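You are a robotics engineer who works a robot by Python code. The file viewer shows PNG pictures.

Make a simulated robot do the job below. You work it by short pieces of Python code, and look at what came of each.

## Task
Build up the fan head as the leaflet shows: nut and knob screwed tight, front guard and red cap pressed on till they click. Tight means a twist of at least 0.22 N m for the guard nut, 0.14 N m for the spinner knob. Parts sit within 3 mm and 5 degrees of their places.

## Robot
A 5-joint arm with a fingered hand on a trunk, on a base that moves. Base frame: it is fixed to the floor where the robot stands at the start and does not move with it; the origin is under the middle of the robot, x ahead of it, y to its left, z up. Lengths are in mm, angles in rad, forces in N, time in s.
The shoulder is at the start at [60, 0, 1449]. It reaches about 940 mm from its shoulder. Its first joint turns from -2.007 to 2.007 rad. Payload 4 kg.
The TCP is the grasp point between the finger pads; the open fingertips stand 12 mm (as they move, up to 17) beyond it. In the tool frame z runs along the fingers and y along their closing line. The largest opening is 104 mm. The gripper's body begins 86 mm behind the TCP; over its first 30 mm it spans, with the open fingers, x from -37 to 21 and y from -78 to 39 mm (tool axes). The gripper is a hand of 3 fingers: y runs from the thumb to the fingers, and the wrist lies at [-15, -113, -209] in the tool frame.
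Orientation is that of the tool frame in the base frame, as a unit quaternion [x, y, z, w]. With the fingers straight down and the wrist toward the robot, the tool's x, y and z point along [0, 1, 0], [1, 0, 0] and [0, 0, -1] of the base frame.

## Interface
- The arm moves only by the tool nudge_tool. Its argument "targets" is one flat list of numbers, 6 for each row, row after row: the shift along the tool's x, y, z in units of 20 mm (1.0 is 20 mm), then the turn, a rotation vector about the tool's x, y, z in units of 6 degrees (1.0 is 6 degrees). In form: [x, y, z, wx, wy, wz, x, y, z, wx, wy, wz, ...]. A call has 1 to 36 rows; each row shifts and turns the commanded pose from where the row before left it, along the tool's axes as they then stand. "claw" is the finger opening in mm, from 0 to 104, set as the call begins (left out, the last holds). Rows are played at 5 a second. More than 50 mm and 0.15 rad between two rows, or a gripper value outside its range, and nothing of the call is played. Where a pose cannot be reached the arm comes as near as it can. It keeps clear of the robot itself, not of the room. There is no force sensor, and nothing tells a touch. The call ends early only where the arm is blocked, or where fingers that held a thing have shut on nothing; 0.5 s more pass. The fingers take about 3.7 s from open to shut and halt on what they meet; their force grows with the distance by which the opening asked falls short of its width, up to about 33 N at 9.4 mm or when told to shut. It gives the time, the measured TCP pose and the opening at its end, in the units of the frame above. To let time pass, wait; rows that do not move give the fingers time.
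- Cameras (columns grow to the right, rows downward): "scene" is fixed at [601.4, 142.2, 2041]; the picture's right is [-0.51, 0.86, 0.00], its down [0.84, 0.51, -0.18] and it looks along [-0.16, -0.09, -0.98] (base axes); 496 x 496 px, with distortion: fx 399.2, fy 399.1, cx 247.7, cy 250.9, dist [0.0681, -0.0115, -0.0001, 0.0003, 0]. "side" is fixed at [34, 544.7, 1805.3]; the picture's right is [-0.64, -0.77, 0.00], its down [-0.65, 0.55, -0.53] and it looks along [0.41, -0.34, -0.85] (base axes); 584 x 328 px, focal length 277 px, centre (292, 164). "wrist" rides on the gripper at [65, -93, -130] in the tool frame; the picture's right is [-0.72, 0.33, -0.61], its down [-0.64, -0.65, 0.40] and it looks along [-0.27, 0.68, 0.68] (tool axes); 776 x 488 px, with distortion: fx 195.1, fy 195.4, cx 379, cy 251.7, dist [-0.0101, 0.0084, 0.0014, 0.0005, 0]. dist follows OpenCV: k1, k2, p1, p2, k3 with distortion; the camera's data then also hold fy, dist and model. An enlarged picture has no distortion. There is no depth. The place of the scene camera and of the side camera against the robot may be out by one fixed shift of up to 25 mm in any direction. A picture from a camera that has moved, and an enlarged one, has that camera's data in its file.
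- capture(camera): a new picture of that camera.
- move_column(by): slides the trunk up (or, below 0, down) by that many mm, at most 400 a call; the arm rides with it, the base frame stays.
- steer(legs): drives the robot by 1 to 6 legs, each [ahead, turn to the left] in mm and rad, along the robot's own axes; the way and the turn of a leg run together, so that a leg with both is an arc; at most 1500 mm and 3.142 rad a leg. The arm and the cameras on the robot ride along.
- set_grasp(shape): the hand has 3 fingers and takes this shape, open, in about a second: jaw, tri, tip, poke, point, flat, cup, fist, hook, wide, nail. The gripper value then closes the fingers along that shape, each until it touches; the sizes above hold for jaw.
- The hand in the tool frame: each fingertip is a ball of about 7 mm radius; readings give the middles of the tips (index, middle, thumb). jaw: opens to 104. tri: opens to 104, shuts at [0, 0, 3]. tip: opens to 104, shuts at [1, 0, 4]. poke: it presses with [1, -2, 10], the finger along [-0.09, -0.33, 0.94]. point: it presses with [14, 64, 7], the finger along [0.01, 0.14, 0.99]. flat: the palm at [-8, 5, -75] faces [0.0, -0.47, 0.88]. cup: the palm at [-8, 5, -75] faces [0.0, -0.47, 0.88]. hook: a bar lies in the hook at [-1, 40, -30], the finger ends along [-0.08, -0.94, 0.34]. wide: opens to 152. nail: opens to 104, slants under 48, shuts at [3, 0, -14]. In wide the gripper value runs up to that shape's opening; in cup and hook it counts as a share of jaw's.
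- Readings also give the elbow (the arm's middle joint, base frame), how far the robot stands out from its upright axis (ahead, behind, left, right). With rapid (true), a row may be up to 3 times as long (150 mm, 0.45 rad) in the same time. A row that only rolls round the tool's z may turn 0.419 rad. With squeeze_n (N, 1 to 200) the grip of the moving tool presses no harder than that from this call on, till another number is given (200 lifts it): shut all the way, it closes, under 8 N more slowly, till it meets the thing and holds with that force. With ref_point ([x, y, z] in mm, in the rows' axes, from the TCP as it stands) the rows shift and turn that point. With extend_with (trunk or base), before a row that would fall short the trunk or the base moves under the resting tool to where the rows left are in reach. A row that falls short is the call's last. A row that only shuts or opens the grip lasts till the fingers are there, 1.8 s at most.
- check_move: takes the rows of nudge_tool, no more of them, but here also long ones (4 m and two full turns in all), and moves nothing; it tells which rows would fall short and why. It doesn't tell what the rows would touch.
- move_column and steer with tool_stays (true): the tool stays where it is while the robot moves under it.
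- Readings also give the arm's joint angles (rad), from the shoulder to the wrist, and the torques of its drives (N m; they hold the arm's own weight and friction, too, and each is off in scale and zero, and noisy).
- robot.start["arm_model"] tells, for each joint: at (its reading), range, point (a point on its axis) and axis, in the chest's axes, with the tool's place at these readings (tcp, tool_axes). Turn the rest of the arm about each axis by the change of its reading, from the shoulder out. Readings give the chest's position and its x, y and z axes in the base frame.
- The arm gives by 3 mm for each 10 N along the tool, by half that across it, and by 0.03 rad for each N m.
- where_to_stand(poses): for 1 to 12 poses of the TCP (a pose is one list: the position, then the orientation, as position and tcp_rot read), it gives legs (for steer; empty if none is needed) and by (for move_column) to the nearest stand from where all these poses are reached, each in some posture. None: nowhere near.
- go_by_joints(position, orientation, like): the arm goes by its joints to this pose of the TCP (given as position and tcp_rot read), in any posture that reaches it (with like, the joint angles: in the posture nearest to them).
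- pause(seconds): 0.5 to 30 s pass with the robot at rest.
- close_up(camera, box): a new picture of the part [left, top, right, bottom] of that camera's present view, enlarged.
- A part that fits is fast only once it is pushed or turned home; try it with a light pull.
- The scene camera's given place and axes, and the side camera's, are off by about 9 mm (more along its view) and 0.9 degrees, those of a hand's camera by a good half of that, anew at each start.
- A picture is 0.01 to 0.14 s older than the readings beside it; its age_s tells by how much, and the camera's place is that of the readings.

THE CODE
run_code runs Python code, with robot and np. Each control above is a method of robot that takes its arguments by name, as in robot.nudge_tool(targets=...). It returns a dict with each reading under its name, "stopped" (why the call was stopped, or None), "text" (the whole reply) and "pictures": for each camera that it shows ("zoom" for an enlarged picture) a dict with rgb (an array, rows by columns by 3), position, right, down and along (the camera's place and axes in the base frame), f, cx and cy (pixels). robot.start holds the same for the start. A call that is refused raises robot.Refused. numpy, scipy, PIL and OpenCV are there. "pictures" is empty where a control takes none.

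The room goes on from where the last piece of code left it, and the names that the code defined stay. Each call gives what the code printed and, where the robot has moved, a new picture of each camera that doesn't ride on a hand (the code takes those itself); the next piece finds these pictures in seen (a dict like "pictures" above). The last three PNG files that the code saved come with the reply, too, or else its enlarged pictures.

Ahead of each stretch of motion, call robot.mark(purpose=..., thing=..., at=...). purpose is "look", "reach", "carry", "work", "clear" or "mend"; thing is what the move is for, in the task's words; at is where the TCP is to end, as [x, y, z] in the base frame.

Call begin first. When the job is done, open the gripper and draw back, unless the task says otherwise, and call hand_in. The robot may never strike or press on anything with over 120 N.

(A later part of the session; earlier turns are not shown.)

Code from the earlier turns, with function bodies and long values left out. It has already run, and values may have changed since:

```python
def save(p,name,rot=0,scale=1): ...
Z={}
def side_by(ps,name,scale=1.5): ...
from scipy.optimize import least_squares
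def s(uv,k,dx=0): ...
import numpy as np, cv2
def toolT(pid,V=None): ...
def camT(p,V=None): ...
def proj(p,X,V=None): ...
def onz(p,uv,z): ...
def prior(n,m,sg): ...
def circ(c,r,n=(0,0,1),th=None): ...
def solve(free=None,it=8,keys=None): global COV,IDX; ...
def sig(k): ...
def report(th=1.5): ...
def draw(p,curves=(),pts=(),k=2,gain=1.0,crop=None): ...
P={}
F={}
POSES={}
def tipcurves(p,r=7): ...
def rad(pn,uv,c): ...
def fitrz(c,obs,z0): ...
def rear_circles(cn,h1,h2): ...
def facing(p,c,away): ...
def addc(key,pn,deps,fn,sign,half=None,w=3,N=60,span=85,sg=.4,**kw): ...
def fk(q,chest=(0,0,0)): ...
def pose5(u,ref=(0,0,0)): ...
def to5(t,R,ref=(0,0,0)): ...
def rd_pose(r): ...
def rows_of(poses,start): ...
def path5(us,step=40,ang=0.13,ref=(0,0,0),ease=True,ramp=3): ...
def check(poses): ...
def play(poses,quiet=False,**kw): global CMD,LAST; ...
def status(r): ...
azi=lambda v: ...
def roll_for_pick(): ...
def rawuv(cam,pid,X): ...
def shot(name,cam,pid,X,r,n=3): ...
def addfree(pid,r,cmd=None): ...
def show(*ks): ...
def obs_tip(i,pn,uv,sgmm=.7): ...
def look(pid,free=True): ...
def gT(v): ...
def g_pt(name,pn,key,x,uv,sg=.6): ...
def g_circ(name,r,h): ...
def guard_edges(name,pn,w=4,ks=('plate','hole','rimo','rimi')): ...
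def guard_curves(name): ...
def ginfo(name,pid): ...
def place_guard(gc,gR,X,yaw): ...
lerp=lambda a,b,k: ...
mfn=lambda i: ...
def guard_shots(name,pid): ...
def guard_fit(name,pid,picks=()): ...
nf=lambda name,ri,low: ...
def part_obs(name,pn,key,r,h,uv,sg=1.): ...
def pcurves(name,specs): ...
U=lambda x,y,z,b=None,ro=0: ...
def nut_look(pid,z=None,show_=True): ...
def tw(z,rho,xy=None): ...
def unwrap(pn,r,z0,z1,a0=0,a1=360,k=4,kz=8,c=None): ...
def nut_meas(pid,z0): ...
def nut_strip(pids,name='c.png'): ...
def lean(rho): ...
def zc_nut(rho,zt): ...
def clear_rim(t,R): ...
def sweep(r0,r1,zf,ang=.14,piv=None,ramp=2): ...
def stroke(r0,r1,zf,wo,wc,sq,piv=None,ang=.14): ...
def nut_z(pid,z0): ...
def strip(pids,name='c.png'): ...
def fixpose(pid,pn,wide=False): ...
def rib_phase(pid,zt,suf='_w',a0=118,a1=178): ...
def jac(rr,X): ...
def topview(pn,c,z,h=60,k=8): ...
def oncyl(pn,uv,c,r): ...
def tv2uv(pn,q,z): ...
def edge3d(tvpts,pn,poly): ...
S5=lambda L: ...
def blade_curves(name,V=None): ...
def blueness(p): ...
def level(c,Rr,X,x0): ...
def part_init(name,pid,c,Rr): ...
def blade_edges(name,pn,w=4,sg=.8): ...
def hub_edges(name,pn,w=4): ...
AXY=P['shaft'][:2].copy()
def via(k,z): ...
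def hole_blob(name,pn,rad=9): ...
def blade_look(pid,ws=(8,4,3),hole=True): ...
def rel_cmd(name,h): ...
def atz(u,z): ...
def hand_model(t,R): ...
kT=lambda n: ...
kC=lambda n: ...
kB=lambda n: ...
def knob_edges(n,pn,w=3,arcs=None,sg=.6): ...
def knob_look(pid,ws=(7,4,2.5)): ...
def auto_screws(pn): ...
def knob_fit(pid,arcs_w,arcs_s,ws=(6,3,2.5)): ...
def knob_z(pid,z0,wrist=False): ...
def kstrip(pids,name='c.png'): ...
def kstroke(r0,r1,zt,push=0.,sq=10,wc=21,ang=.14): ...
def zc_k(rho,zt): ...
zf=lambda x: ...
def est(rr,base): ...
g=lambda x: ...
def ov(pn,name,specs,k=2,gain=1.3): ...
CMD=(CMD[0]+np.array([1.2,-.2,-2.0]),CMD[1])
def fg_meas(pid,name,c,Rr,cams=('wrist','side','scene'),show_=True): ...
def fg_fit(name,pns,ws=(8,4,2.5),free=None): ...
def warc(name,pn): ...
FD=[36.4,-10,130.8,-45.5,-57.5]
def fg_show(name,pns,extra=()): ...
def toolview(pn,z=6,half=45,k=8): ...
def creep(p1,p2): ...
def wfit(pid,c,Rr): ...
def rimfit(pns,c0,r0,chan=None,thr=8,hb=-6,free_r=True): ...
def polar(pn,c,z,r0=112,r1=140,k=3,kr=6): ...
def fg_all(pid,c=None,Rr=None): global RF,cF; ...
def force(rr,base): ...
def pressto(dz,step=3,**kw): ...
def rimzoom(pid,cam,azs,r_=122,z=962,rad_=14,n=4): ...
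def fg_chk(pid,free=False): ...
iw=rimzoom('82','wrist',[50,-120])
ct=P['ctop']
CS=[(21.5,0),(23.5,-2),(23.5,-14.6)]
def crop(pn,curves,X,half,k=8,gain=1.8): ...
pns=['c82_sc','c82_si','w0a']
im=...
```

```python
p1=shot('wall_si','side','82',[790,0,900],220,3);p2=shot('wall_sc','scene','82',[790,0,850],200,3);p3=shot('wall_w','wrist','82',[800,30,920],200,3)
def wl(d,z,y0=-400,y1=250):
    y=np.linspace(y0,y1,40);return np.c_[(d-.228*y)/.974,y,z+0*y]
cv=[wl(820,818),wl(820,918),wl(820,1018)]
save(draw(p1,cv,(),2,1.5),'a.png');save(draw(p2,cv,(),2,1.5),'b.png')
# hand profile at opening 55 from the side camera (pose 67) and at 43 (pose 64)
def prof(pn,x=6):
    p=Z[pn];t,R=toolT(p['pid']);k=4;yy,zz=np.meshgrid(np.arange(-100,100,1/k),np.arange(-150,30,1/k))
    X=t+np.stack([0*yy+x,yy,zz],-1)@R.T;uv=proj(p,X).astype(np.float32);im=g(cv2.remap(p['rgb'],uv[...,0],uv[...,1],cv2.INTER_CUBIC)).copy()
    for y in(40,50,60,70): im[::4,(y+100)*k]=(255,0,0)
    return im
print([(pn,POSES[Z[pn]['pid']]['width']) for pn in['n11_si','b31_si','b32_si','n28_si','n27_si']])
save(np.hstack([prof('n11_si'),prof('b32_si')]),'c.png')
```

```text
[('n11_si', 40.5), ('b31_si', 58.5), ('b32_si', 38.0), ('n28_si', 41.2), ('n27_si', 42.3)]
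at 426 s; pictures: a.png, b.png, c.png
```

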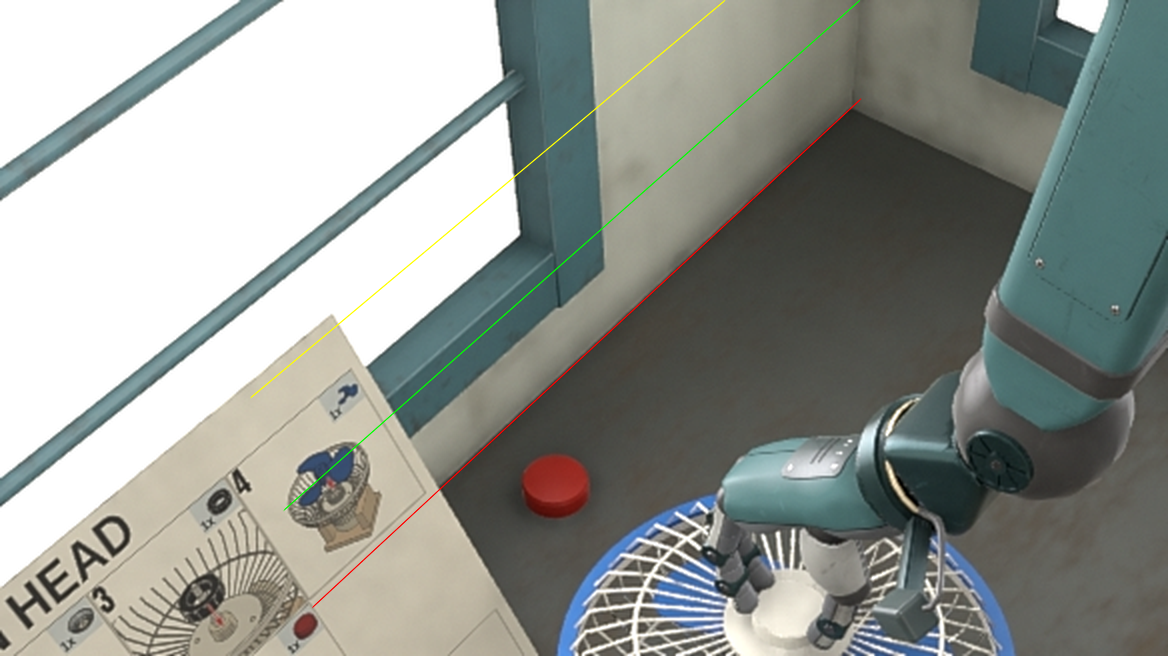

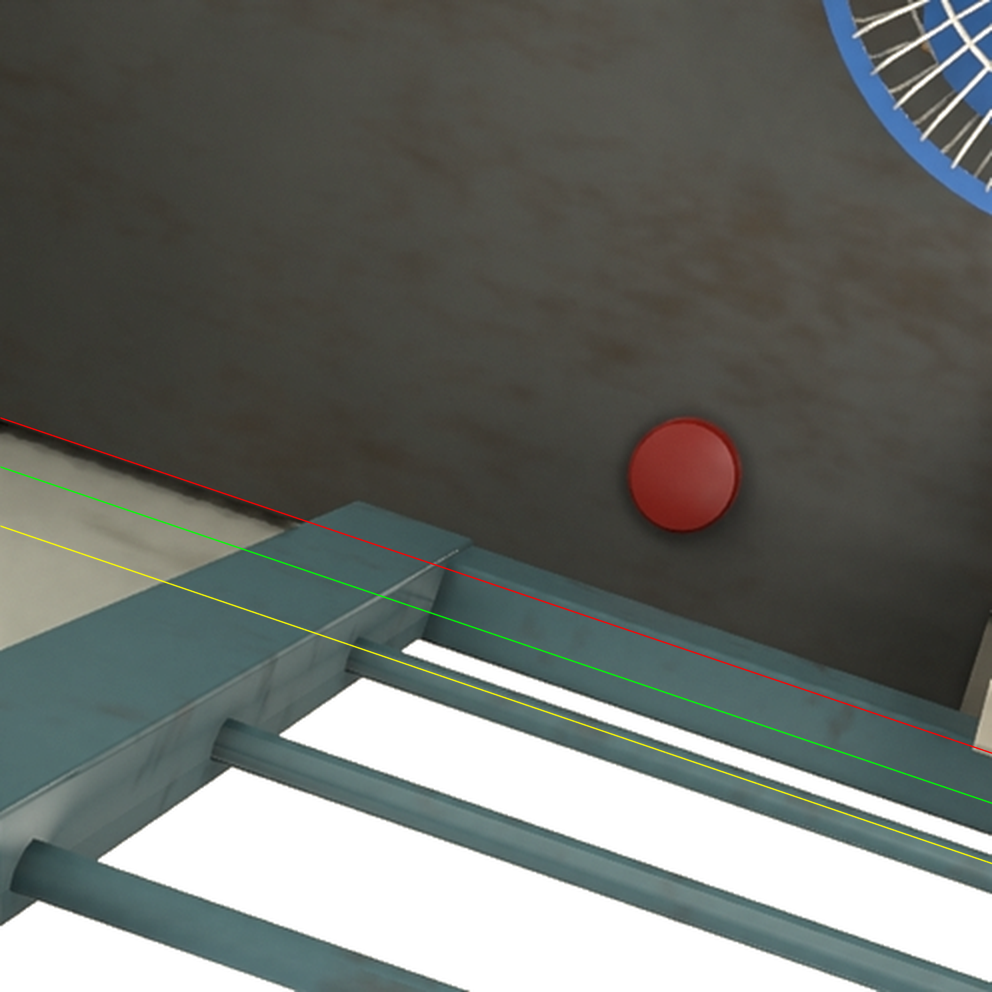

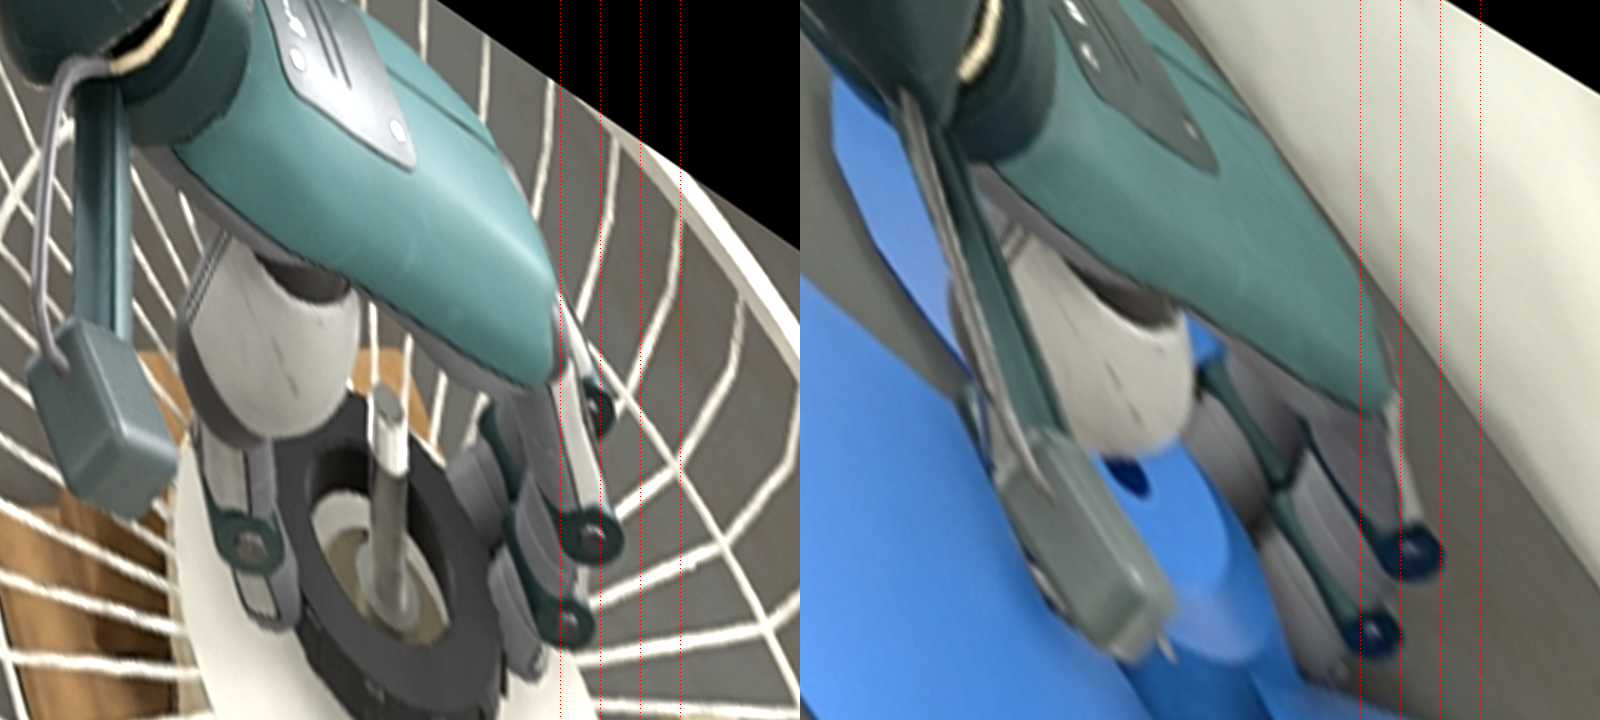

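```python
def tri(obs,X0):
    rr=least_squares(lambda X:np.concatenate([proj(Z[pn],X)-uv for pn,uv in obs]),np.array(X0,float));return rr.x,np.abs(rr.fun).max()
for a_,b_ in[((604,268),(357,501)),((559,307),(472,541)),((553,253),(450,556)),((520,236),(422,639))]:
    X_,e=tri([('wall_si',s(a_,2)),('wall_sc',s(b_,2))],[800,0,900]);print(X_.round(1),round(e,2),'d',round(.974*X_[0]+.228*X_[1],1))
print('cap d',.974*756.9+.228*60.6)
print('table edge',[round(float(np.dot(onz(Z['wall_sc'],s(q,2),818)[:2],[.974,.228])),1) for q in[(10,425),(270,522)]])
save(np.hstack([prof('n11_si',16),prof('b31_si',16)]),'c.png')
save(draw(p3,cv,(),2,1.5),'a.png')
```

```text
[818.2 -38.8 924.7] 0.41 d 788.1
[807.6   8.4 924.9] 0.69 d 788.5
[807.    9.6 973.2] 0.82 d 788.2
[837.7  16.2 970.6] 0.61 d 819.7
cap d 751.0373999999999
table edge [821.7, 825.2]
at 426 s; pictures: c.png, a.png
```

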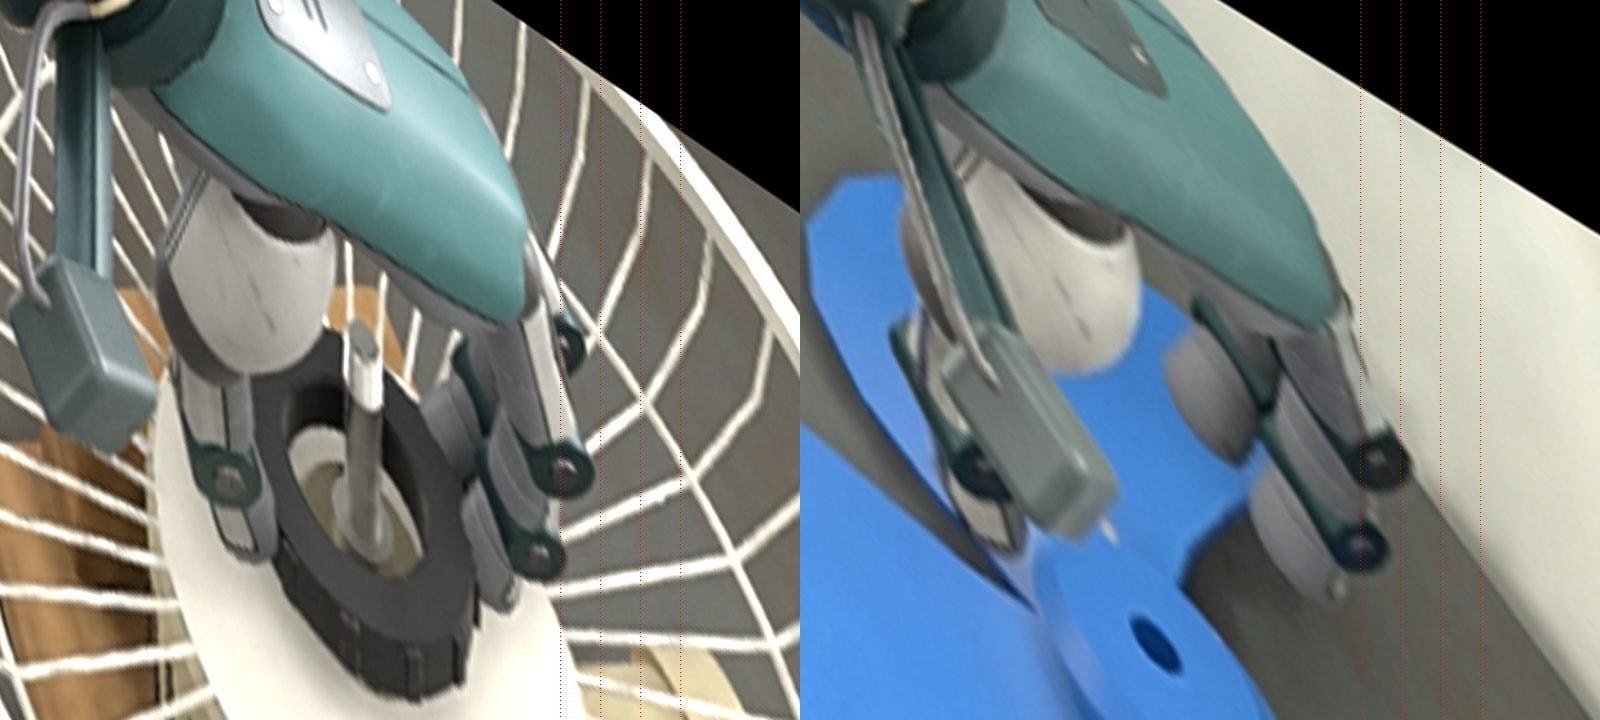

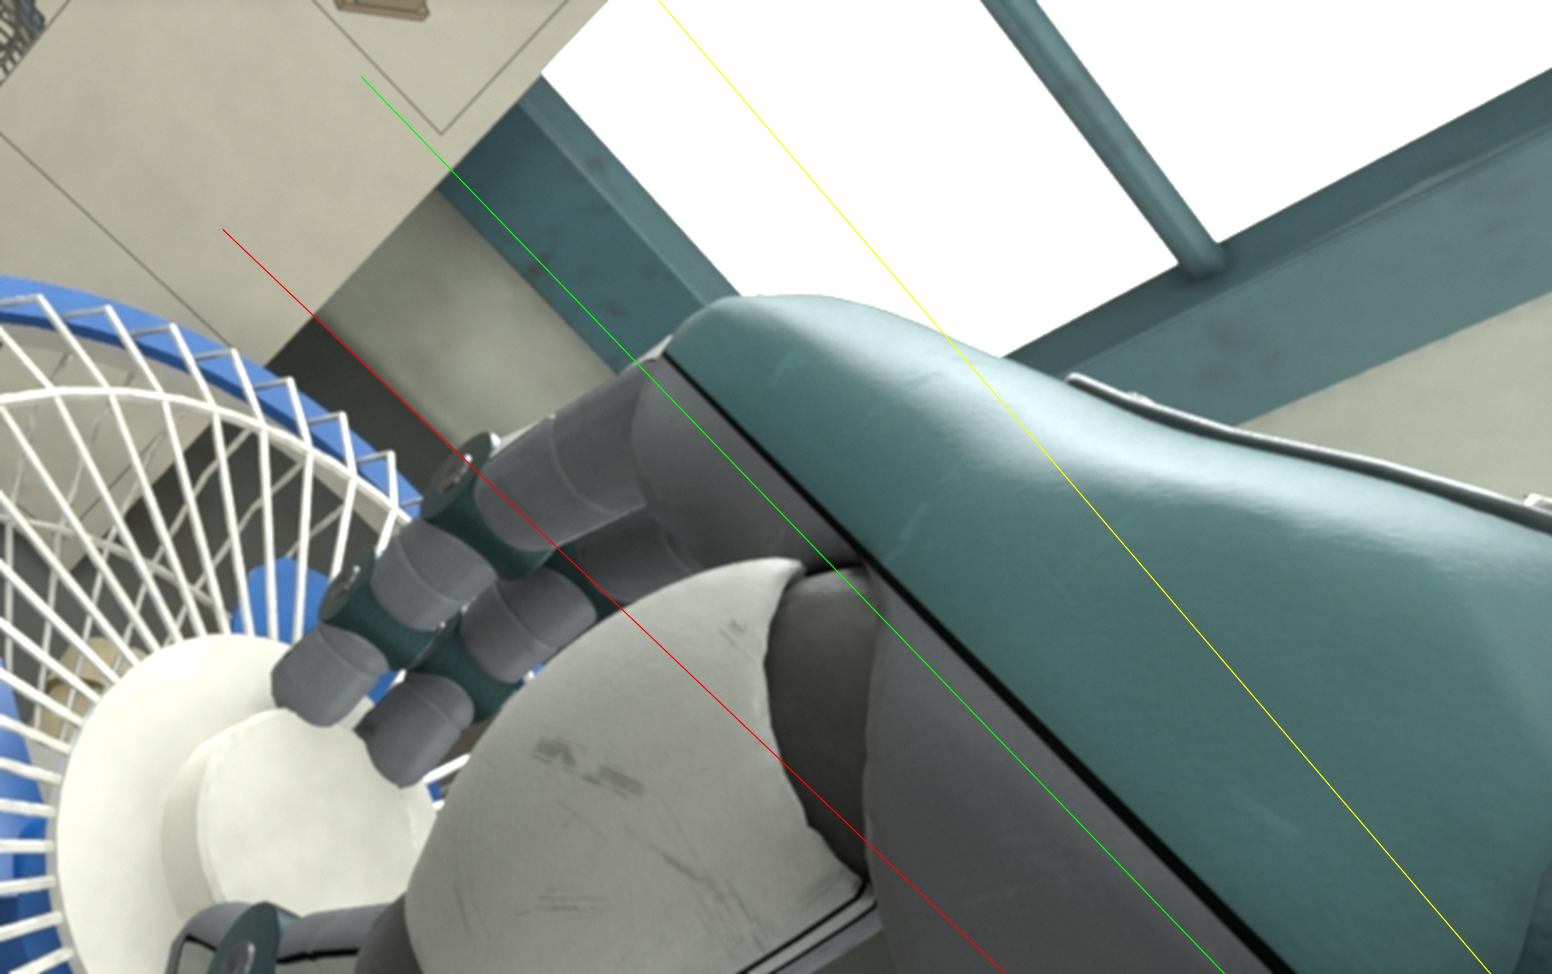

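```python
CAMC=np.array([69,-102.5,-139.5]);NW=np.array([.974,.228,0])
t,R=toolT('82');ims=[]
for pn in['f82_si','f82_sc']:
    o,_=camT(Z[pn]);c_=t+R@CAMC;ims.append(draw(Z[pn],[circ(c_,22,c_-o)],(),2,1.3))
side_by(ims,'a.png',.8)
def outline(w):
    k=(w-58)/22;return np.array([[x,y,z] for x in(-18,12) for y,z in[(0,-135),(20,-115),(28,-104),(36,-93),(39,-86),(42+k,-72),(46+2*k,-60),(51+4*k,-49),(56+6*k,-38),(54+8*k,-25),(51+11*k,-12),(44+11*k,10)]])
def dome(X):
    r_=np.hypot(*(X[:2]-AXY));pr=np.array([(0,1013),(20,1013),(36,1003),(60,1000),(86,996),(113,985),(124,967),(130,966),(130,955),(100,925),(48,910),(80,880),(80,818)],float)
    pts=np.concatenate([np.linspace(a,b,12) for a,b in zip(pr[:-1],pr[1:])]);return np.hypot(pts[:,0]-r_,pts[:,1]-X[2]).min()
def clear(ps,w,capc=None):
    for t,R in ps:
        O=t+outline(w)@R.T;d=O@NW
        sill=np.hypot(np.clip(788-d,0,None),np.clip(925-O[:,2],0,None)).min()
        fb=t+R@[-2.5,w/2+7,3.7];tb=t+R@[0,-w/2-7,2.7];s_=''
        if capc is not None:
            cl=min(np.hypot(max(0,np.hypot(*((t+R@[x,w/2+7,3.7])[:2]-capc[:2]))-23.6),max(0,fb[2]-2.5-833.2))-7 for x in(6,-11));s_=f'cap {cl:.0f}'
        print(t.round(0),f'sill {sill:.0f} wall {821-d.max():.0f} cam {dome(t+R@CAMC)-22:.0f} thumb {dome(tb)-10:.0f} fing {dome(fb)-10:.0f} wrist {dome(t+R@[-15,-113,-209])-55:.0f} thz {tb[2]:.0f}',s_)
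capc=np.array([756.9,60.6,833.2]);CP=np.array([-2.8,16.0,3.7])
u0=to5(*CMD,CP)[0];u1=U(capc[0],capc[1],829.0);print(u0)
def wp(back,z,tilt=0): 
    u=u1.copy();u[:2]-=back*(u1[:2]-u0[:2])/np.linalg.norm(u1[:2]-u0[:2]);u[2]=z;u[3]+=tilt;return u
us=[atz(u0,u0[2]+2),atz(u0,1032),wp(255,1044),wp(170,1040),wp(85,1005),wp(38,935,1),wp(20,880,3),wp(6,856,3),wp(0,844,2),u1]
ps=path5(us[:8],step=38,ref=CP,ramp=4);clear(ps,84,capc)
clear([pose5(u,CP) for u in us[7:]],84,capc)
print(check(ps+[pose5(u,CP) for u in us[8:]]))
```

```text
[ 480.269  115.899 1014.743   37.623    0.   ]
[ 464.  115. 1029.] sill 246 wall 279 cam 155 thumb 14 fing 15 wrist 188 thz 1026 cap 288
[ 472.  113. 1043.] sill 238 wall 271 cam 167 thumb 24 fing 29 wrist 199 thz 1040 cap 291
[ 498.  109. 1048.] sill 214 wall 247 cam 167 thumb 22 fing 37 wrist 197 thz 1045 cap 275
[ 533.  102. 1047.] sill 181 wall 214 cam 156 thumb 21 fing 45 wrist 191 thz 1044 cap 251
[ 569.   95. 1044.] sill 148 wall 181 cam 150 thumb 31 fing 58 wrist 187 thz 1041 cap 229
[ 603.   89. 1037.] sill 115 wall 148 cam 143 thumb 29 fing 79 wrist 181 thz 1035 cap 207
[ 636.   83. 1023.] sill 85 wall 118 cam 135 thumb 28 fing 95 wrist 172 thz 1020 cap 183
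[ 664.   77. 1002.] sill 58 wall 91 cam 123 thumb 32 fing 115 wrist 161 thz 1000 cap 157
[686.  73. 974.] sill 38 wall 71 cam 98 thumb 37 fing 132 wrist 135 thz 971 cap 128
[702.  70. 942.] sill 24 wall 57 cam 71 thumb 56 fing 150 wrist 107 thz 938 cap 96
[713.  68. 908.] sill 14 wall 47 cam 40 thumb 81 fing 167 wrist 75 thz 903 cap 63
[721.  66. 882.] sill 8 wall 39 cam 21 thumb 104 fing 183 wrist 52 thz 877 cap 38
[730.  64. 866.] sill 11 wall 31 cam 18 thumb 121 fing 198 wrist 41 thz 861 cap 23
[735.  63. 859.] sill 12 wall 27 cam 16 thumb 130 fing 206 wrist 37 thz 854 cap 15
[735.  63. 859.] sill 12 wall 27 cam 16 thumb 130 fing 206 wrist 37 thz 854 cap 15
[741.  62. 847.] sill 11 wall 21 cam 17 thumb 142 fing 217 wrist 34 thz 843 cap 7
[741.  62. 833.] sill 13 wall 20 cam 18 thumb 143 fing 225 wrist 32 thz 830 cap 3
every row is in reach
fingertips at the last pose, as now bent (base frame): [[761.0, 71.0, 830.0], [764.0, 53.0, 830.0], [716.0, 61.0, 831.0]]
at 426 s; pictures: scene, side, a.png
```

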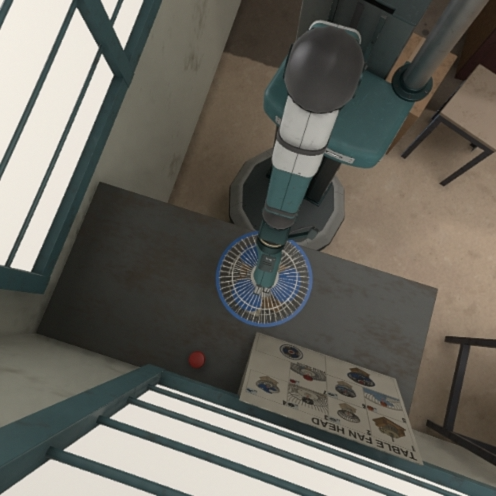

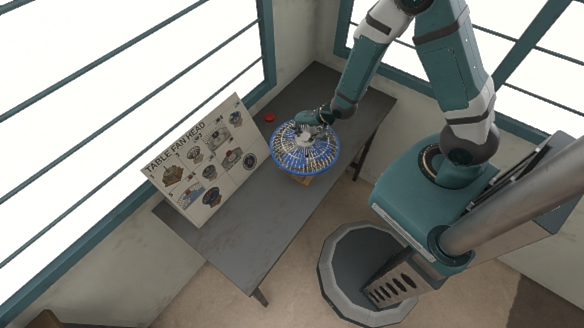

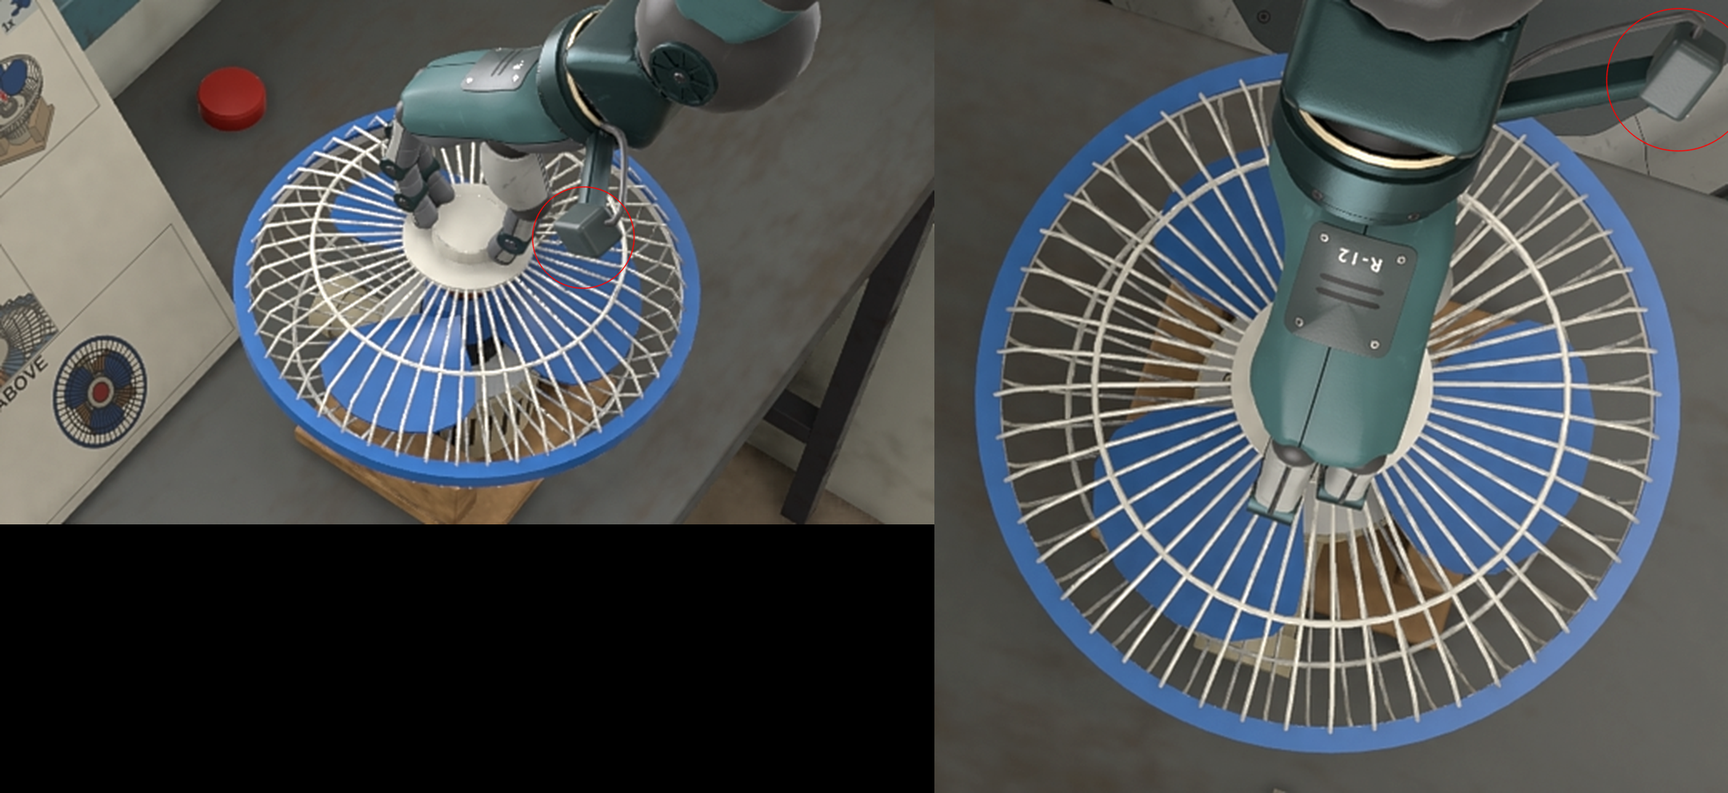

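```python
us=[atz(u0,u0[2]+.6),atz(u0,1032),wp(255,1044),wp(170,1040),wp(88,1005),wp(43,935,1),wp(25,880,3),wp(8,855,3),wp(0,843.5,2),u1]
ps=[pose5(atz(u0,u0[2]+dz),CP) for dz in(.2,.6)]+path5(us[:8],step=36,ref=CP,ramp=5);clear(ps[-7:],84,capc);txt=check(ps);assert 'fall short' not in txt
robot.mark(purpose='reach',thing='red cap',at=list(pose5(u1,CP)[0].round(1)))
r=play(ps,claw=84);print(r['fingertips'])
look('83')
shot('c83_w','wrist','83',[770,60,875],85);shot('c83_si','side','83',[760,60,875],85);shot('c83_sc','scene','83',[760,60,875],85)
cv=pcurves('cp0',CS)+[wl(788,925,-39),wl(788,973,9)]
save(draw(Z['c83_w'],cv+tipcurves(Z['c83_w']),(),2,1.5),'a.png')
side_by([draw(Z[pn],cv+tipcurves(Z[pn]),(),2,1.5) for pn in['c83_si','c83_sc']],'b.png',.8)
```

```text
[673.  75. 987.] sill 50 wall 83 cam 109 thumb 29 fing 121 wrist 147 thz 984 cap 141
[691.  72. 956.] sill 34 wall 67 cam 81 thumb 42 fing 137 wrist 118 thz 953 cap 110
[704.  69. 923.] sill 22 wall 55 cam 53 thumb 65 fing 155 wrist 87 thz 919 cap 77
[711.  68. 895.] sill 16 wall 48 cam 27 thumb 88 fing 169 wrist 61 thz 890 cap 51
[720.  66. 875.] sill 13 wall 40 cam 16 thumb 108 fing 185 wrist 45 thz 870 cap 31
[728.  65. 863.] sill 14 wall 32 cam 15 thumb 122 fing 198 wrist 38 thz 858 cap 20
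[733.  64. 858.] sill 14 wall 28 cam 13 thumb 129 fing 204 wrist 35 thz 853 cap 14
t 430.6 pos [731.9  64.4 857.9] err [-0.824  0.605  0.042] rot err mrad [-0.7  5.6  0. ] w 85.1 tq [0.88, -22.5, -5.1, -0.91, -0.04] chest [0.2, 0.4, 1307.5] stop None
[[6.0, 49.2, 4.5], [-11.3, 48.8, 3.9], [-0.7, -49.9, 2.8]]
at 431 s; pictures: scene, side, a.png, b.png
```

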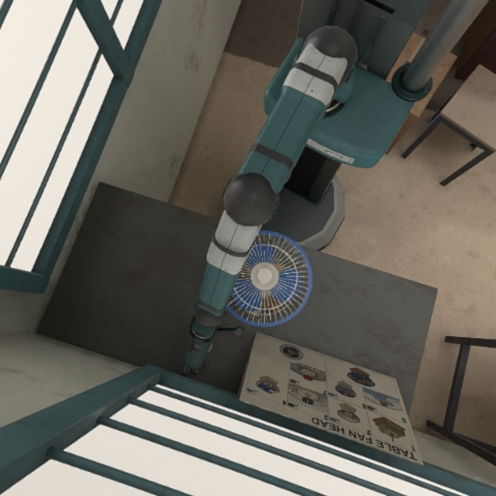

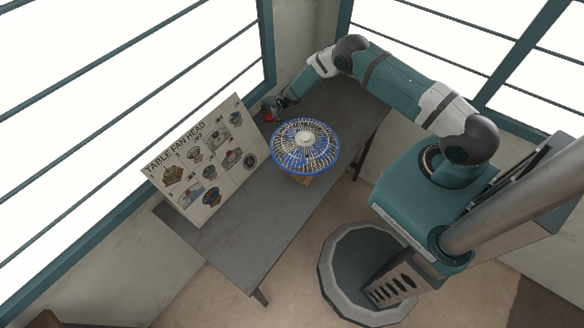

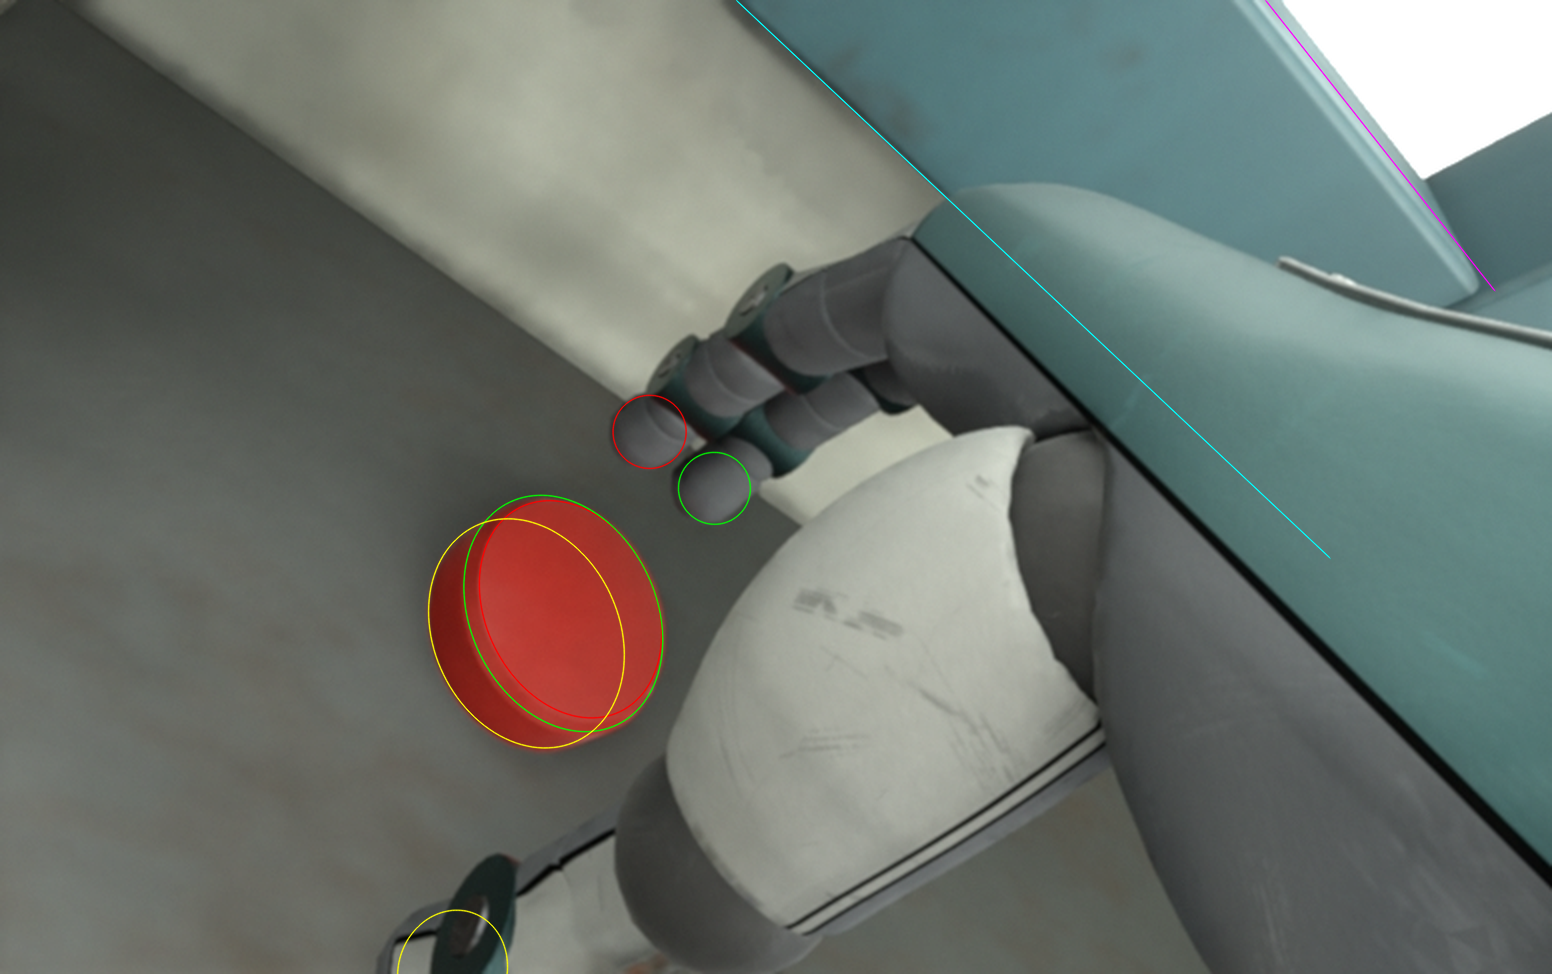

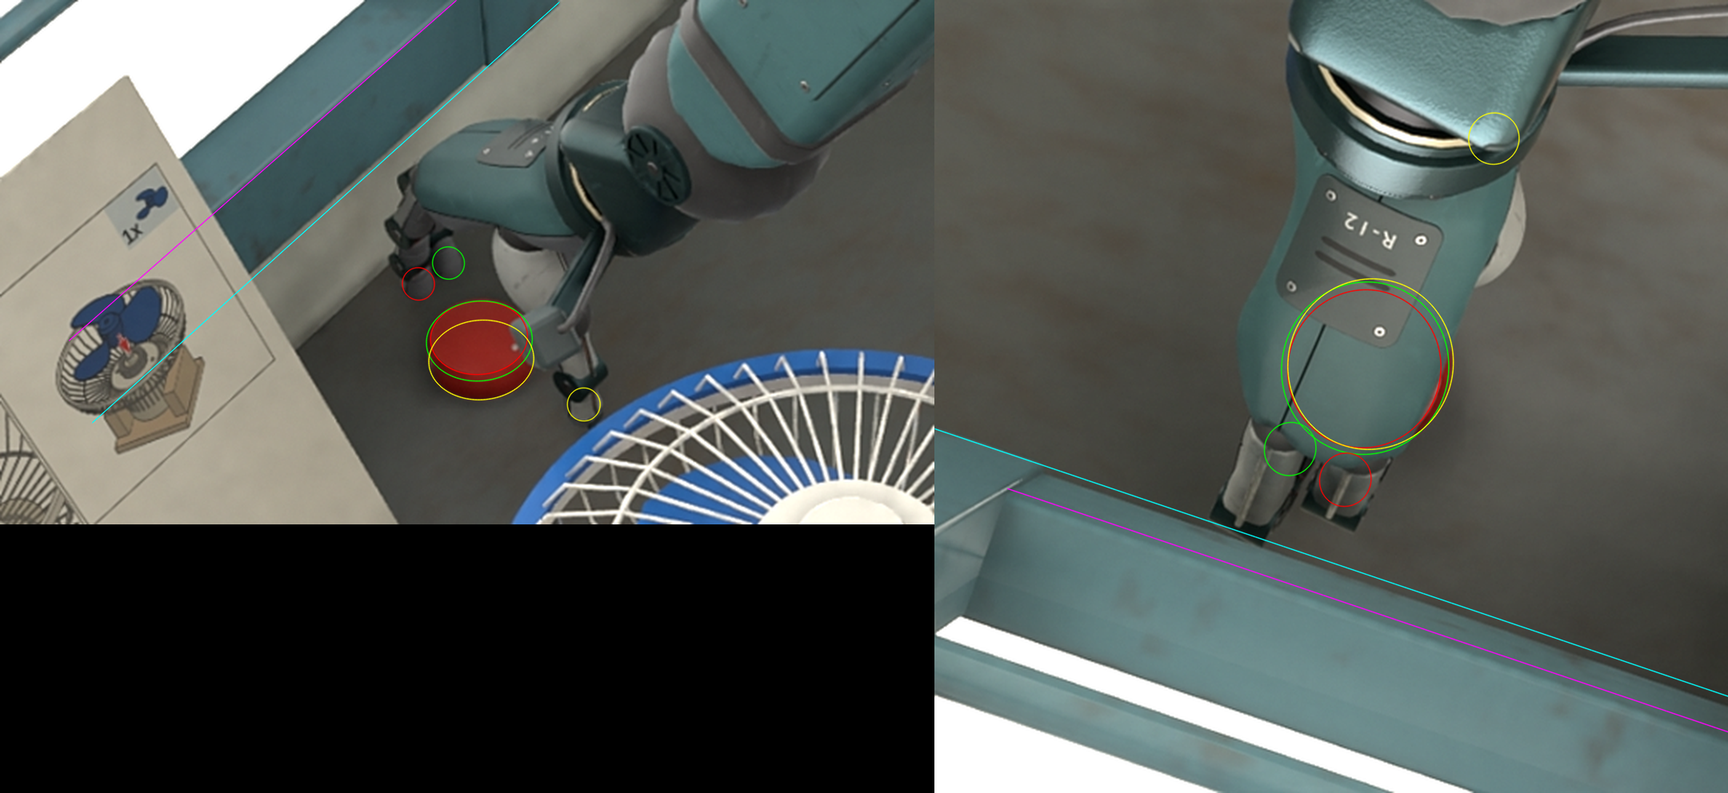

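```python
shot('f83_sc','scene','83',[*AXY,1008],45,6);shot('f83_si','side','83',[*AXY,1008],45,6)
u1[2]=828.8
ps=path5([us[7],us[8],u1],step=9,ref=CP,ramp=2);clear(ps,84,capc);txt=check(ps);assert 'fall short' not in txt
robot.mark(purpose='reach',thing='red cap',at=list(ps[-1][0].round(1)))
r=play(ps);assert not r['stopped'] and abs(r['joint torques'][1]+22.5)<3.5
r=play([CMD,CMD],claw=33,squeeze_n=10);print(r['fingertips'])
look('84')
CS=[(22.1,0),(23.6,-2.5),(23.6,-15.1)]
def cp_meas(pid,c,Rr,cams=('wrist','side','scene')):
    n='cp'+pid;t=part_init(n,pid,c,Rr);pns=[]
    for cam in cams:
        pn=f'c{pid}_'+{'wrist':'w','side':'si','scene':'sc'}[cam];pns.append(pn);shot(pn,cam,pid,t-[0,0,12],42,5)
    return n,pns
n,pns=cp_meas('84',np.array([-3,0,-.6]),toolT('84')[1].T)
save(draw(Z[pns[0]],pcurves(n,CS)+tipcurves(Z[pns[0]]),(),2,1.5),'a.png')
side_by([draw(Z[pn],pcurves(n,CS),(),2,1.5) for pn in pns[1:]],'b.png',.8)
```

```text
[735.  63. 856.] sill 13 wall 26 cam 14 thumb 133 fing 208 wrist 35 thz 850 cap 12
[740.  62. 850.] sill 12 wall 22 cam 16 thumb 140 fing 214 wrist 35 thz 845 cap 9
[741.  62. 843.] sill 13 wall 21 cam 16 thumb 143 fing 219 wrist 33 thz 839 cap 5
[741.  62. 836.] sill 13 wall 20 cam 17 thumb 143 fing 223 wrist 32 thz 833 cap 3
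[741.  62. 832.] sill 14 wall 20 cam 18 thumb 143 fing 225 wrist 32 thz 830 cap 3
t 432.1 pos [739.6  62.2 833.8] err [-1.145 -0.089  1.3  ] rot err mrad [-0.1  2.8 -1.2] w 85.1 tq [0.65, -21.94, -5.62, -0.9, -0.03] chest [-0.0, 0.4, 1307.5] stop None
t 433.8 pos [739.6  62.1 833.8] err [-1.145 -0.189  1.3  ] rot err mrad [ 0.   0.  -1.2] w 39.1 tq [0.62, -22.44, -6.17, -0.78, -0.04] chest [-0.0, 0.3, 1307.5] stop None
[[5.9, 23.0, 4.0], [-11.2, 25.5, 3.1], [0.6, -29.9, 3.1]]
at 434 s; pictures: scene, side, a.png, b.png
```

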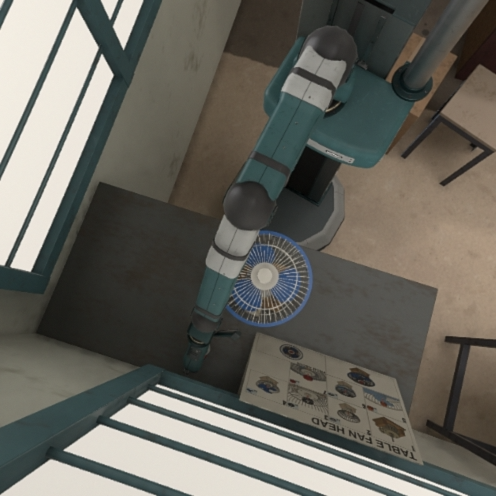

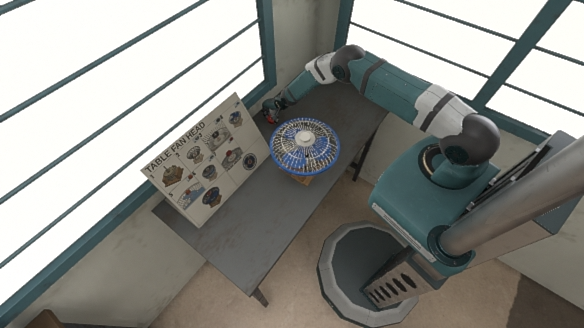

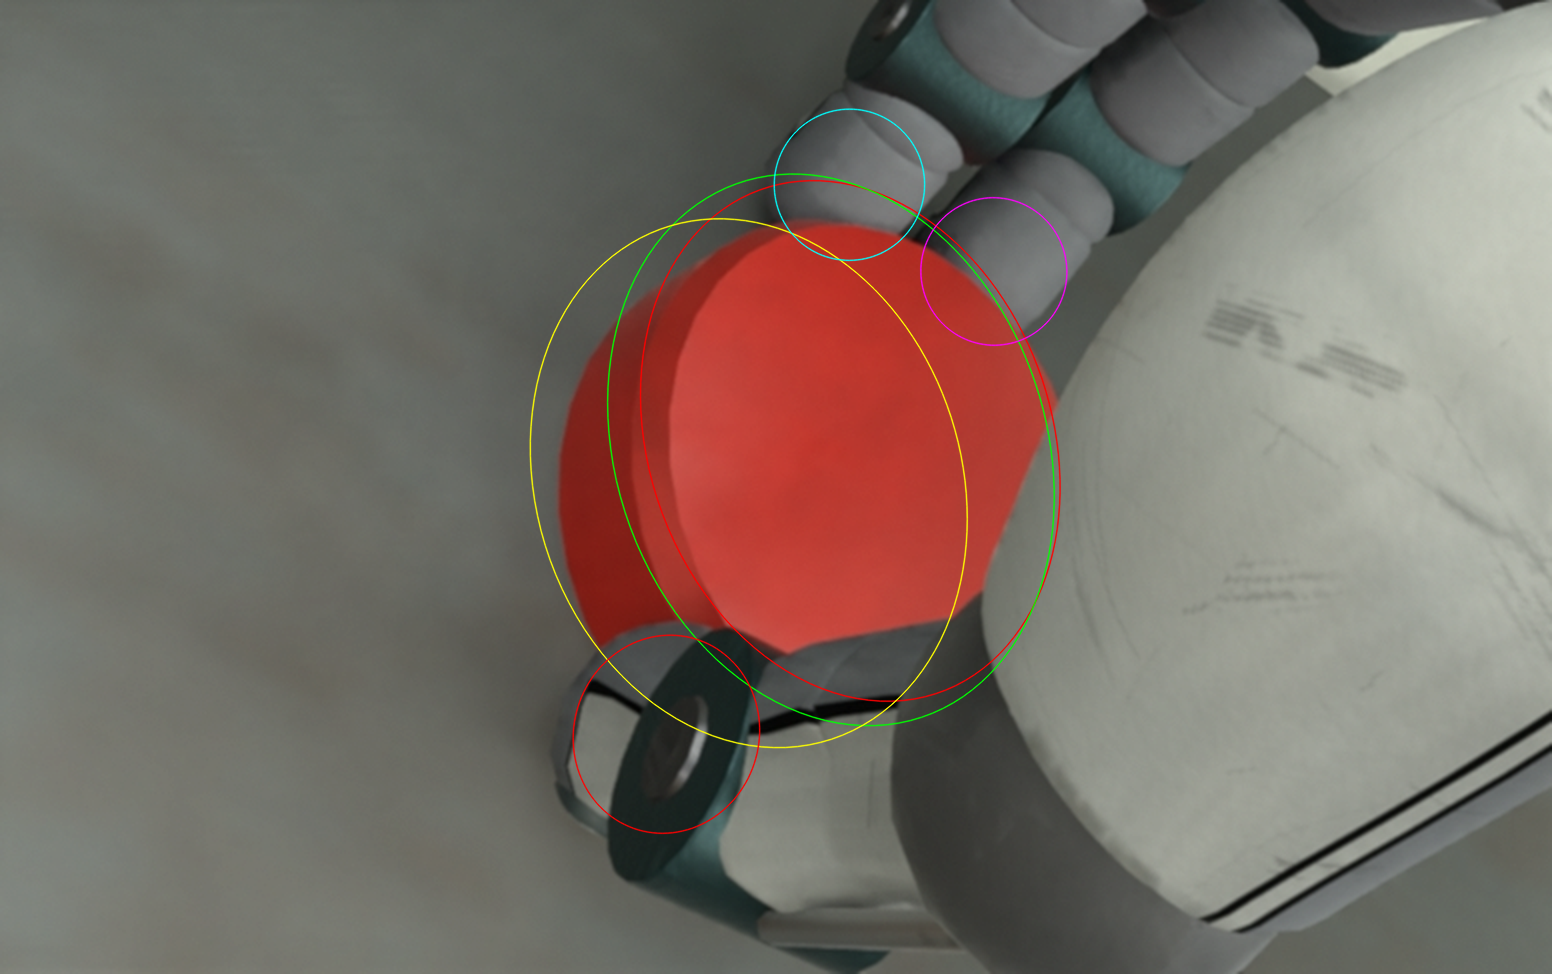

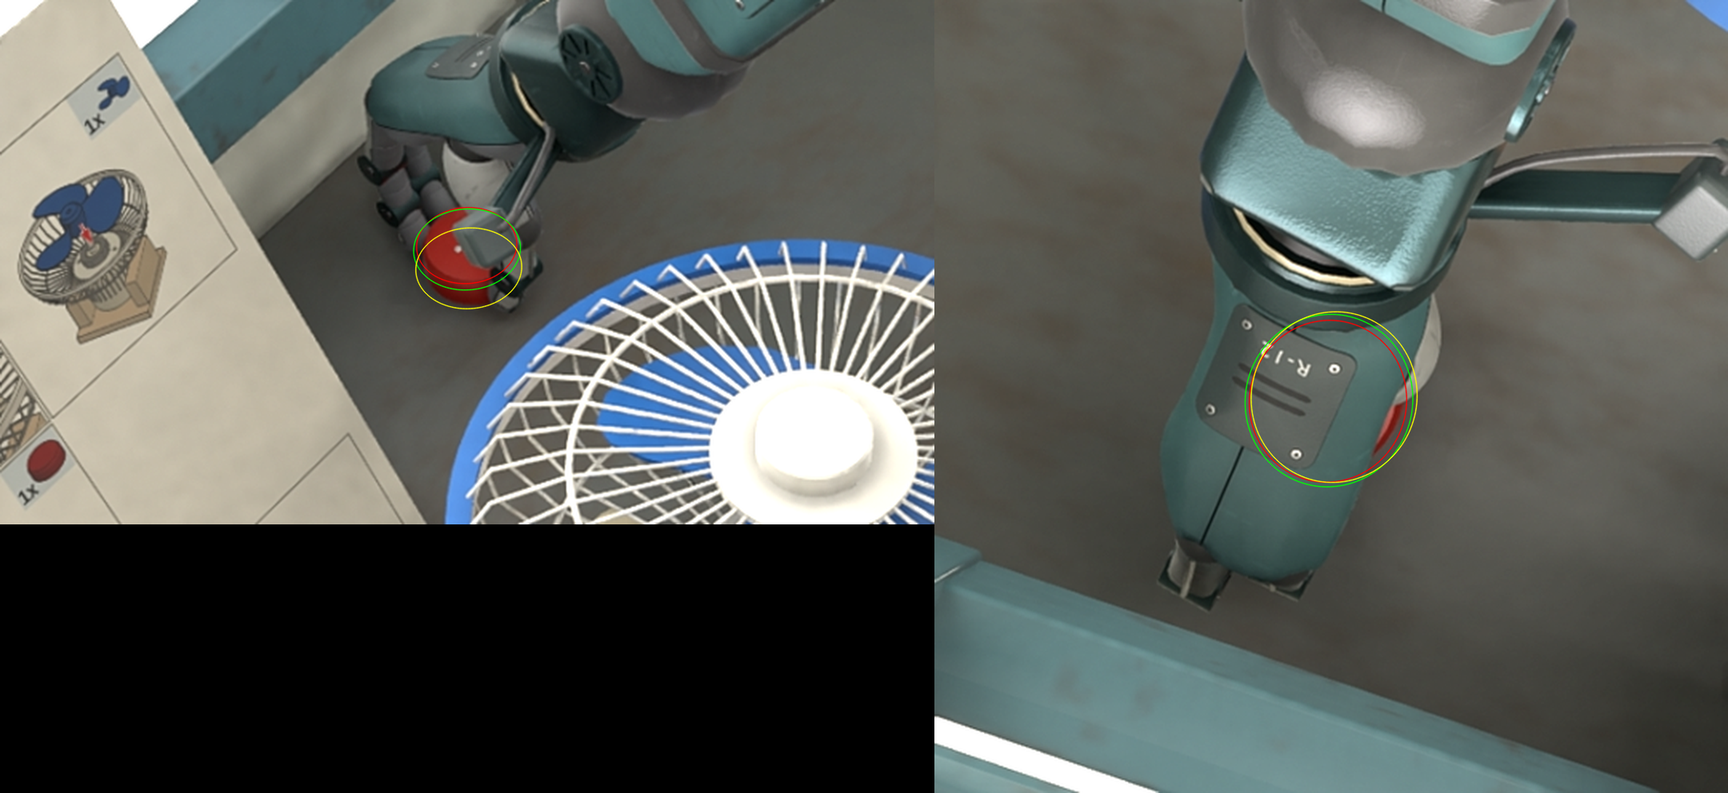

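```python
P['cd']=np.array([22.1,23.6,-2.5,-15.1]);prior('cd',P['cd'].copy(),[1,1,1,1])
RED=(1,-.5,-.5)
def cp_fit(n,pns,ws=(10,5,3),free=(),tiltsg=300):
    prior(n,P[n].copy(),[30,30,30,tiltsg,tiltsg,1])
    for w in ws:
        for pn in pns:
            k=2.2 if pn.endswith('_w') else 1;sg=.8 if k>1 else .4
            top=g_circ(n,lambda V:V['cd'][0],0);bot=g_circ(n,lambda V:V['cd'][1],lambda V:V['cd'][3]);mid=g_circ(n,lambda V:V['cd'][1],lambda V:V['cd'][2])
            for key in('tf','b','tn'): 
                for kk in [q for q in F if q.endswith(pn) and n+key+':' in q]: del F[kk]
            if pn.endswith('_sc'):
                addc(n+'tf',pn,[n,'cd'],mid,-1,half='far',span=70,w=w*k,chan=RED,thr=6,sg=sg)
            else:
                addc(n+'tf',pn,[n,'cd'],top,-1,half='far',span=40,w=w*k,chan=RED,thr=6,sg=sg,N=40)
                if w<6: addc(n+'tn',pn,[n,'cd'],top,0,half='near',span=80,w=min(w*k,7 if k>1 else 2.2),chan=(1,1,1),thr=3,sg=sg)
            addc(n+'b',pn,[n,'cd'],bot,-1,half='near',span=75,w=w*k,chan=RED,thr=5,sg=sg)
        solve([n]+list(free))
def cp_specs(): d=P['cd'];return [(d[0],0),(d[1],d[2]),(d[1],d[3])]
P['cp0']=np.r_[capc,0,0,0]
cp_fit('cp0',['c82_sc','c82_si','c83_w'],ws=(5,3,3),free=['cd','pose:83'],tiltsg=1);show('cp0','cd','pose:83')
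n='cp84';part_init(n,'84',np.array([-5,-2,-1.5]),toolT('84')[1].T)
cp_fit(n,['c84_w','c84_si'],ws=(7,4,3));cC,RC=ginfo(n,'84');show(n)
save(draw(Z['c84_w'],pcurves(n,cp_specs()),(),2,1.5),'a.png')
save(np.hstack([crop('c84_si',pcurves(n,cp_specs()),P[n][:3],50,6),crop('c83_w',pcurves('cp0',cp_specs()),capc-[0,0,6],75,4)]),'b.png')
P['fgS']=np.array([464.5,109.35,1013.2,0,0,0.])
save(np.hstack([crop(pn,pcurves('fgS',[(19,0),(20,-1.2),(20,-11),(36.2,-11)]),P['fgS'][:3],h,k,1.0) for pn,h,k in[('f83_sc',100,4),('f83_si',80,5)]]),'c.png')
```

```text
cp0 [756.81  60.53 832.8    0.13  -0.1    0.  ] [0.1  0.07 0.16 0.99 0.99 1.  ]
cd [ 22.06  23.42  -2.57 -15.1 ] [0.06 0.08 0.87 0.2 ]
pose:83 [ 0.77 -0.28  0.13  0.33 -3.13  0.05] [0.18 0.14 0.23 1.47 1.45 1.49]
centre [739.011  55.191 833.672] normal [0.02  0.008 1.   ] tilt 1.2470570745302345 yaw -0.004746384479637502 | in hand: c [-6.907 -1.638 -0.522] tilt along h 35.421266138009834 along x 0.3907917063016104
cp84 [739.01  55.19 833.67  -8.22  20.15   0.  ] [0.23 0.12 0.34 4.82 4.88 1.  ]
at 434 s; pictures: a.png, b.png, c.png
```

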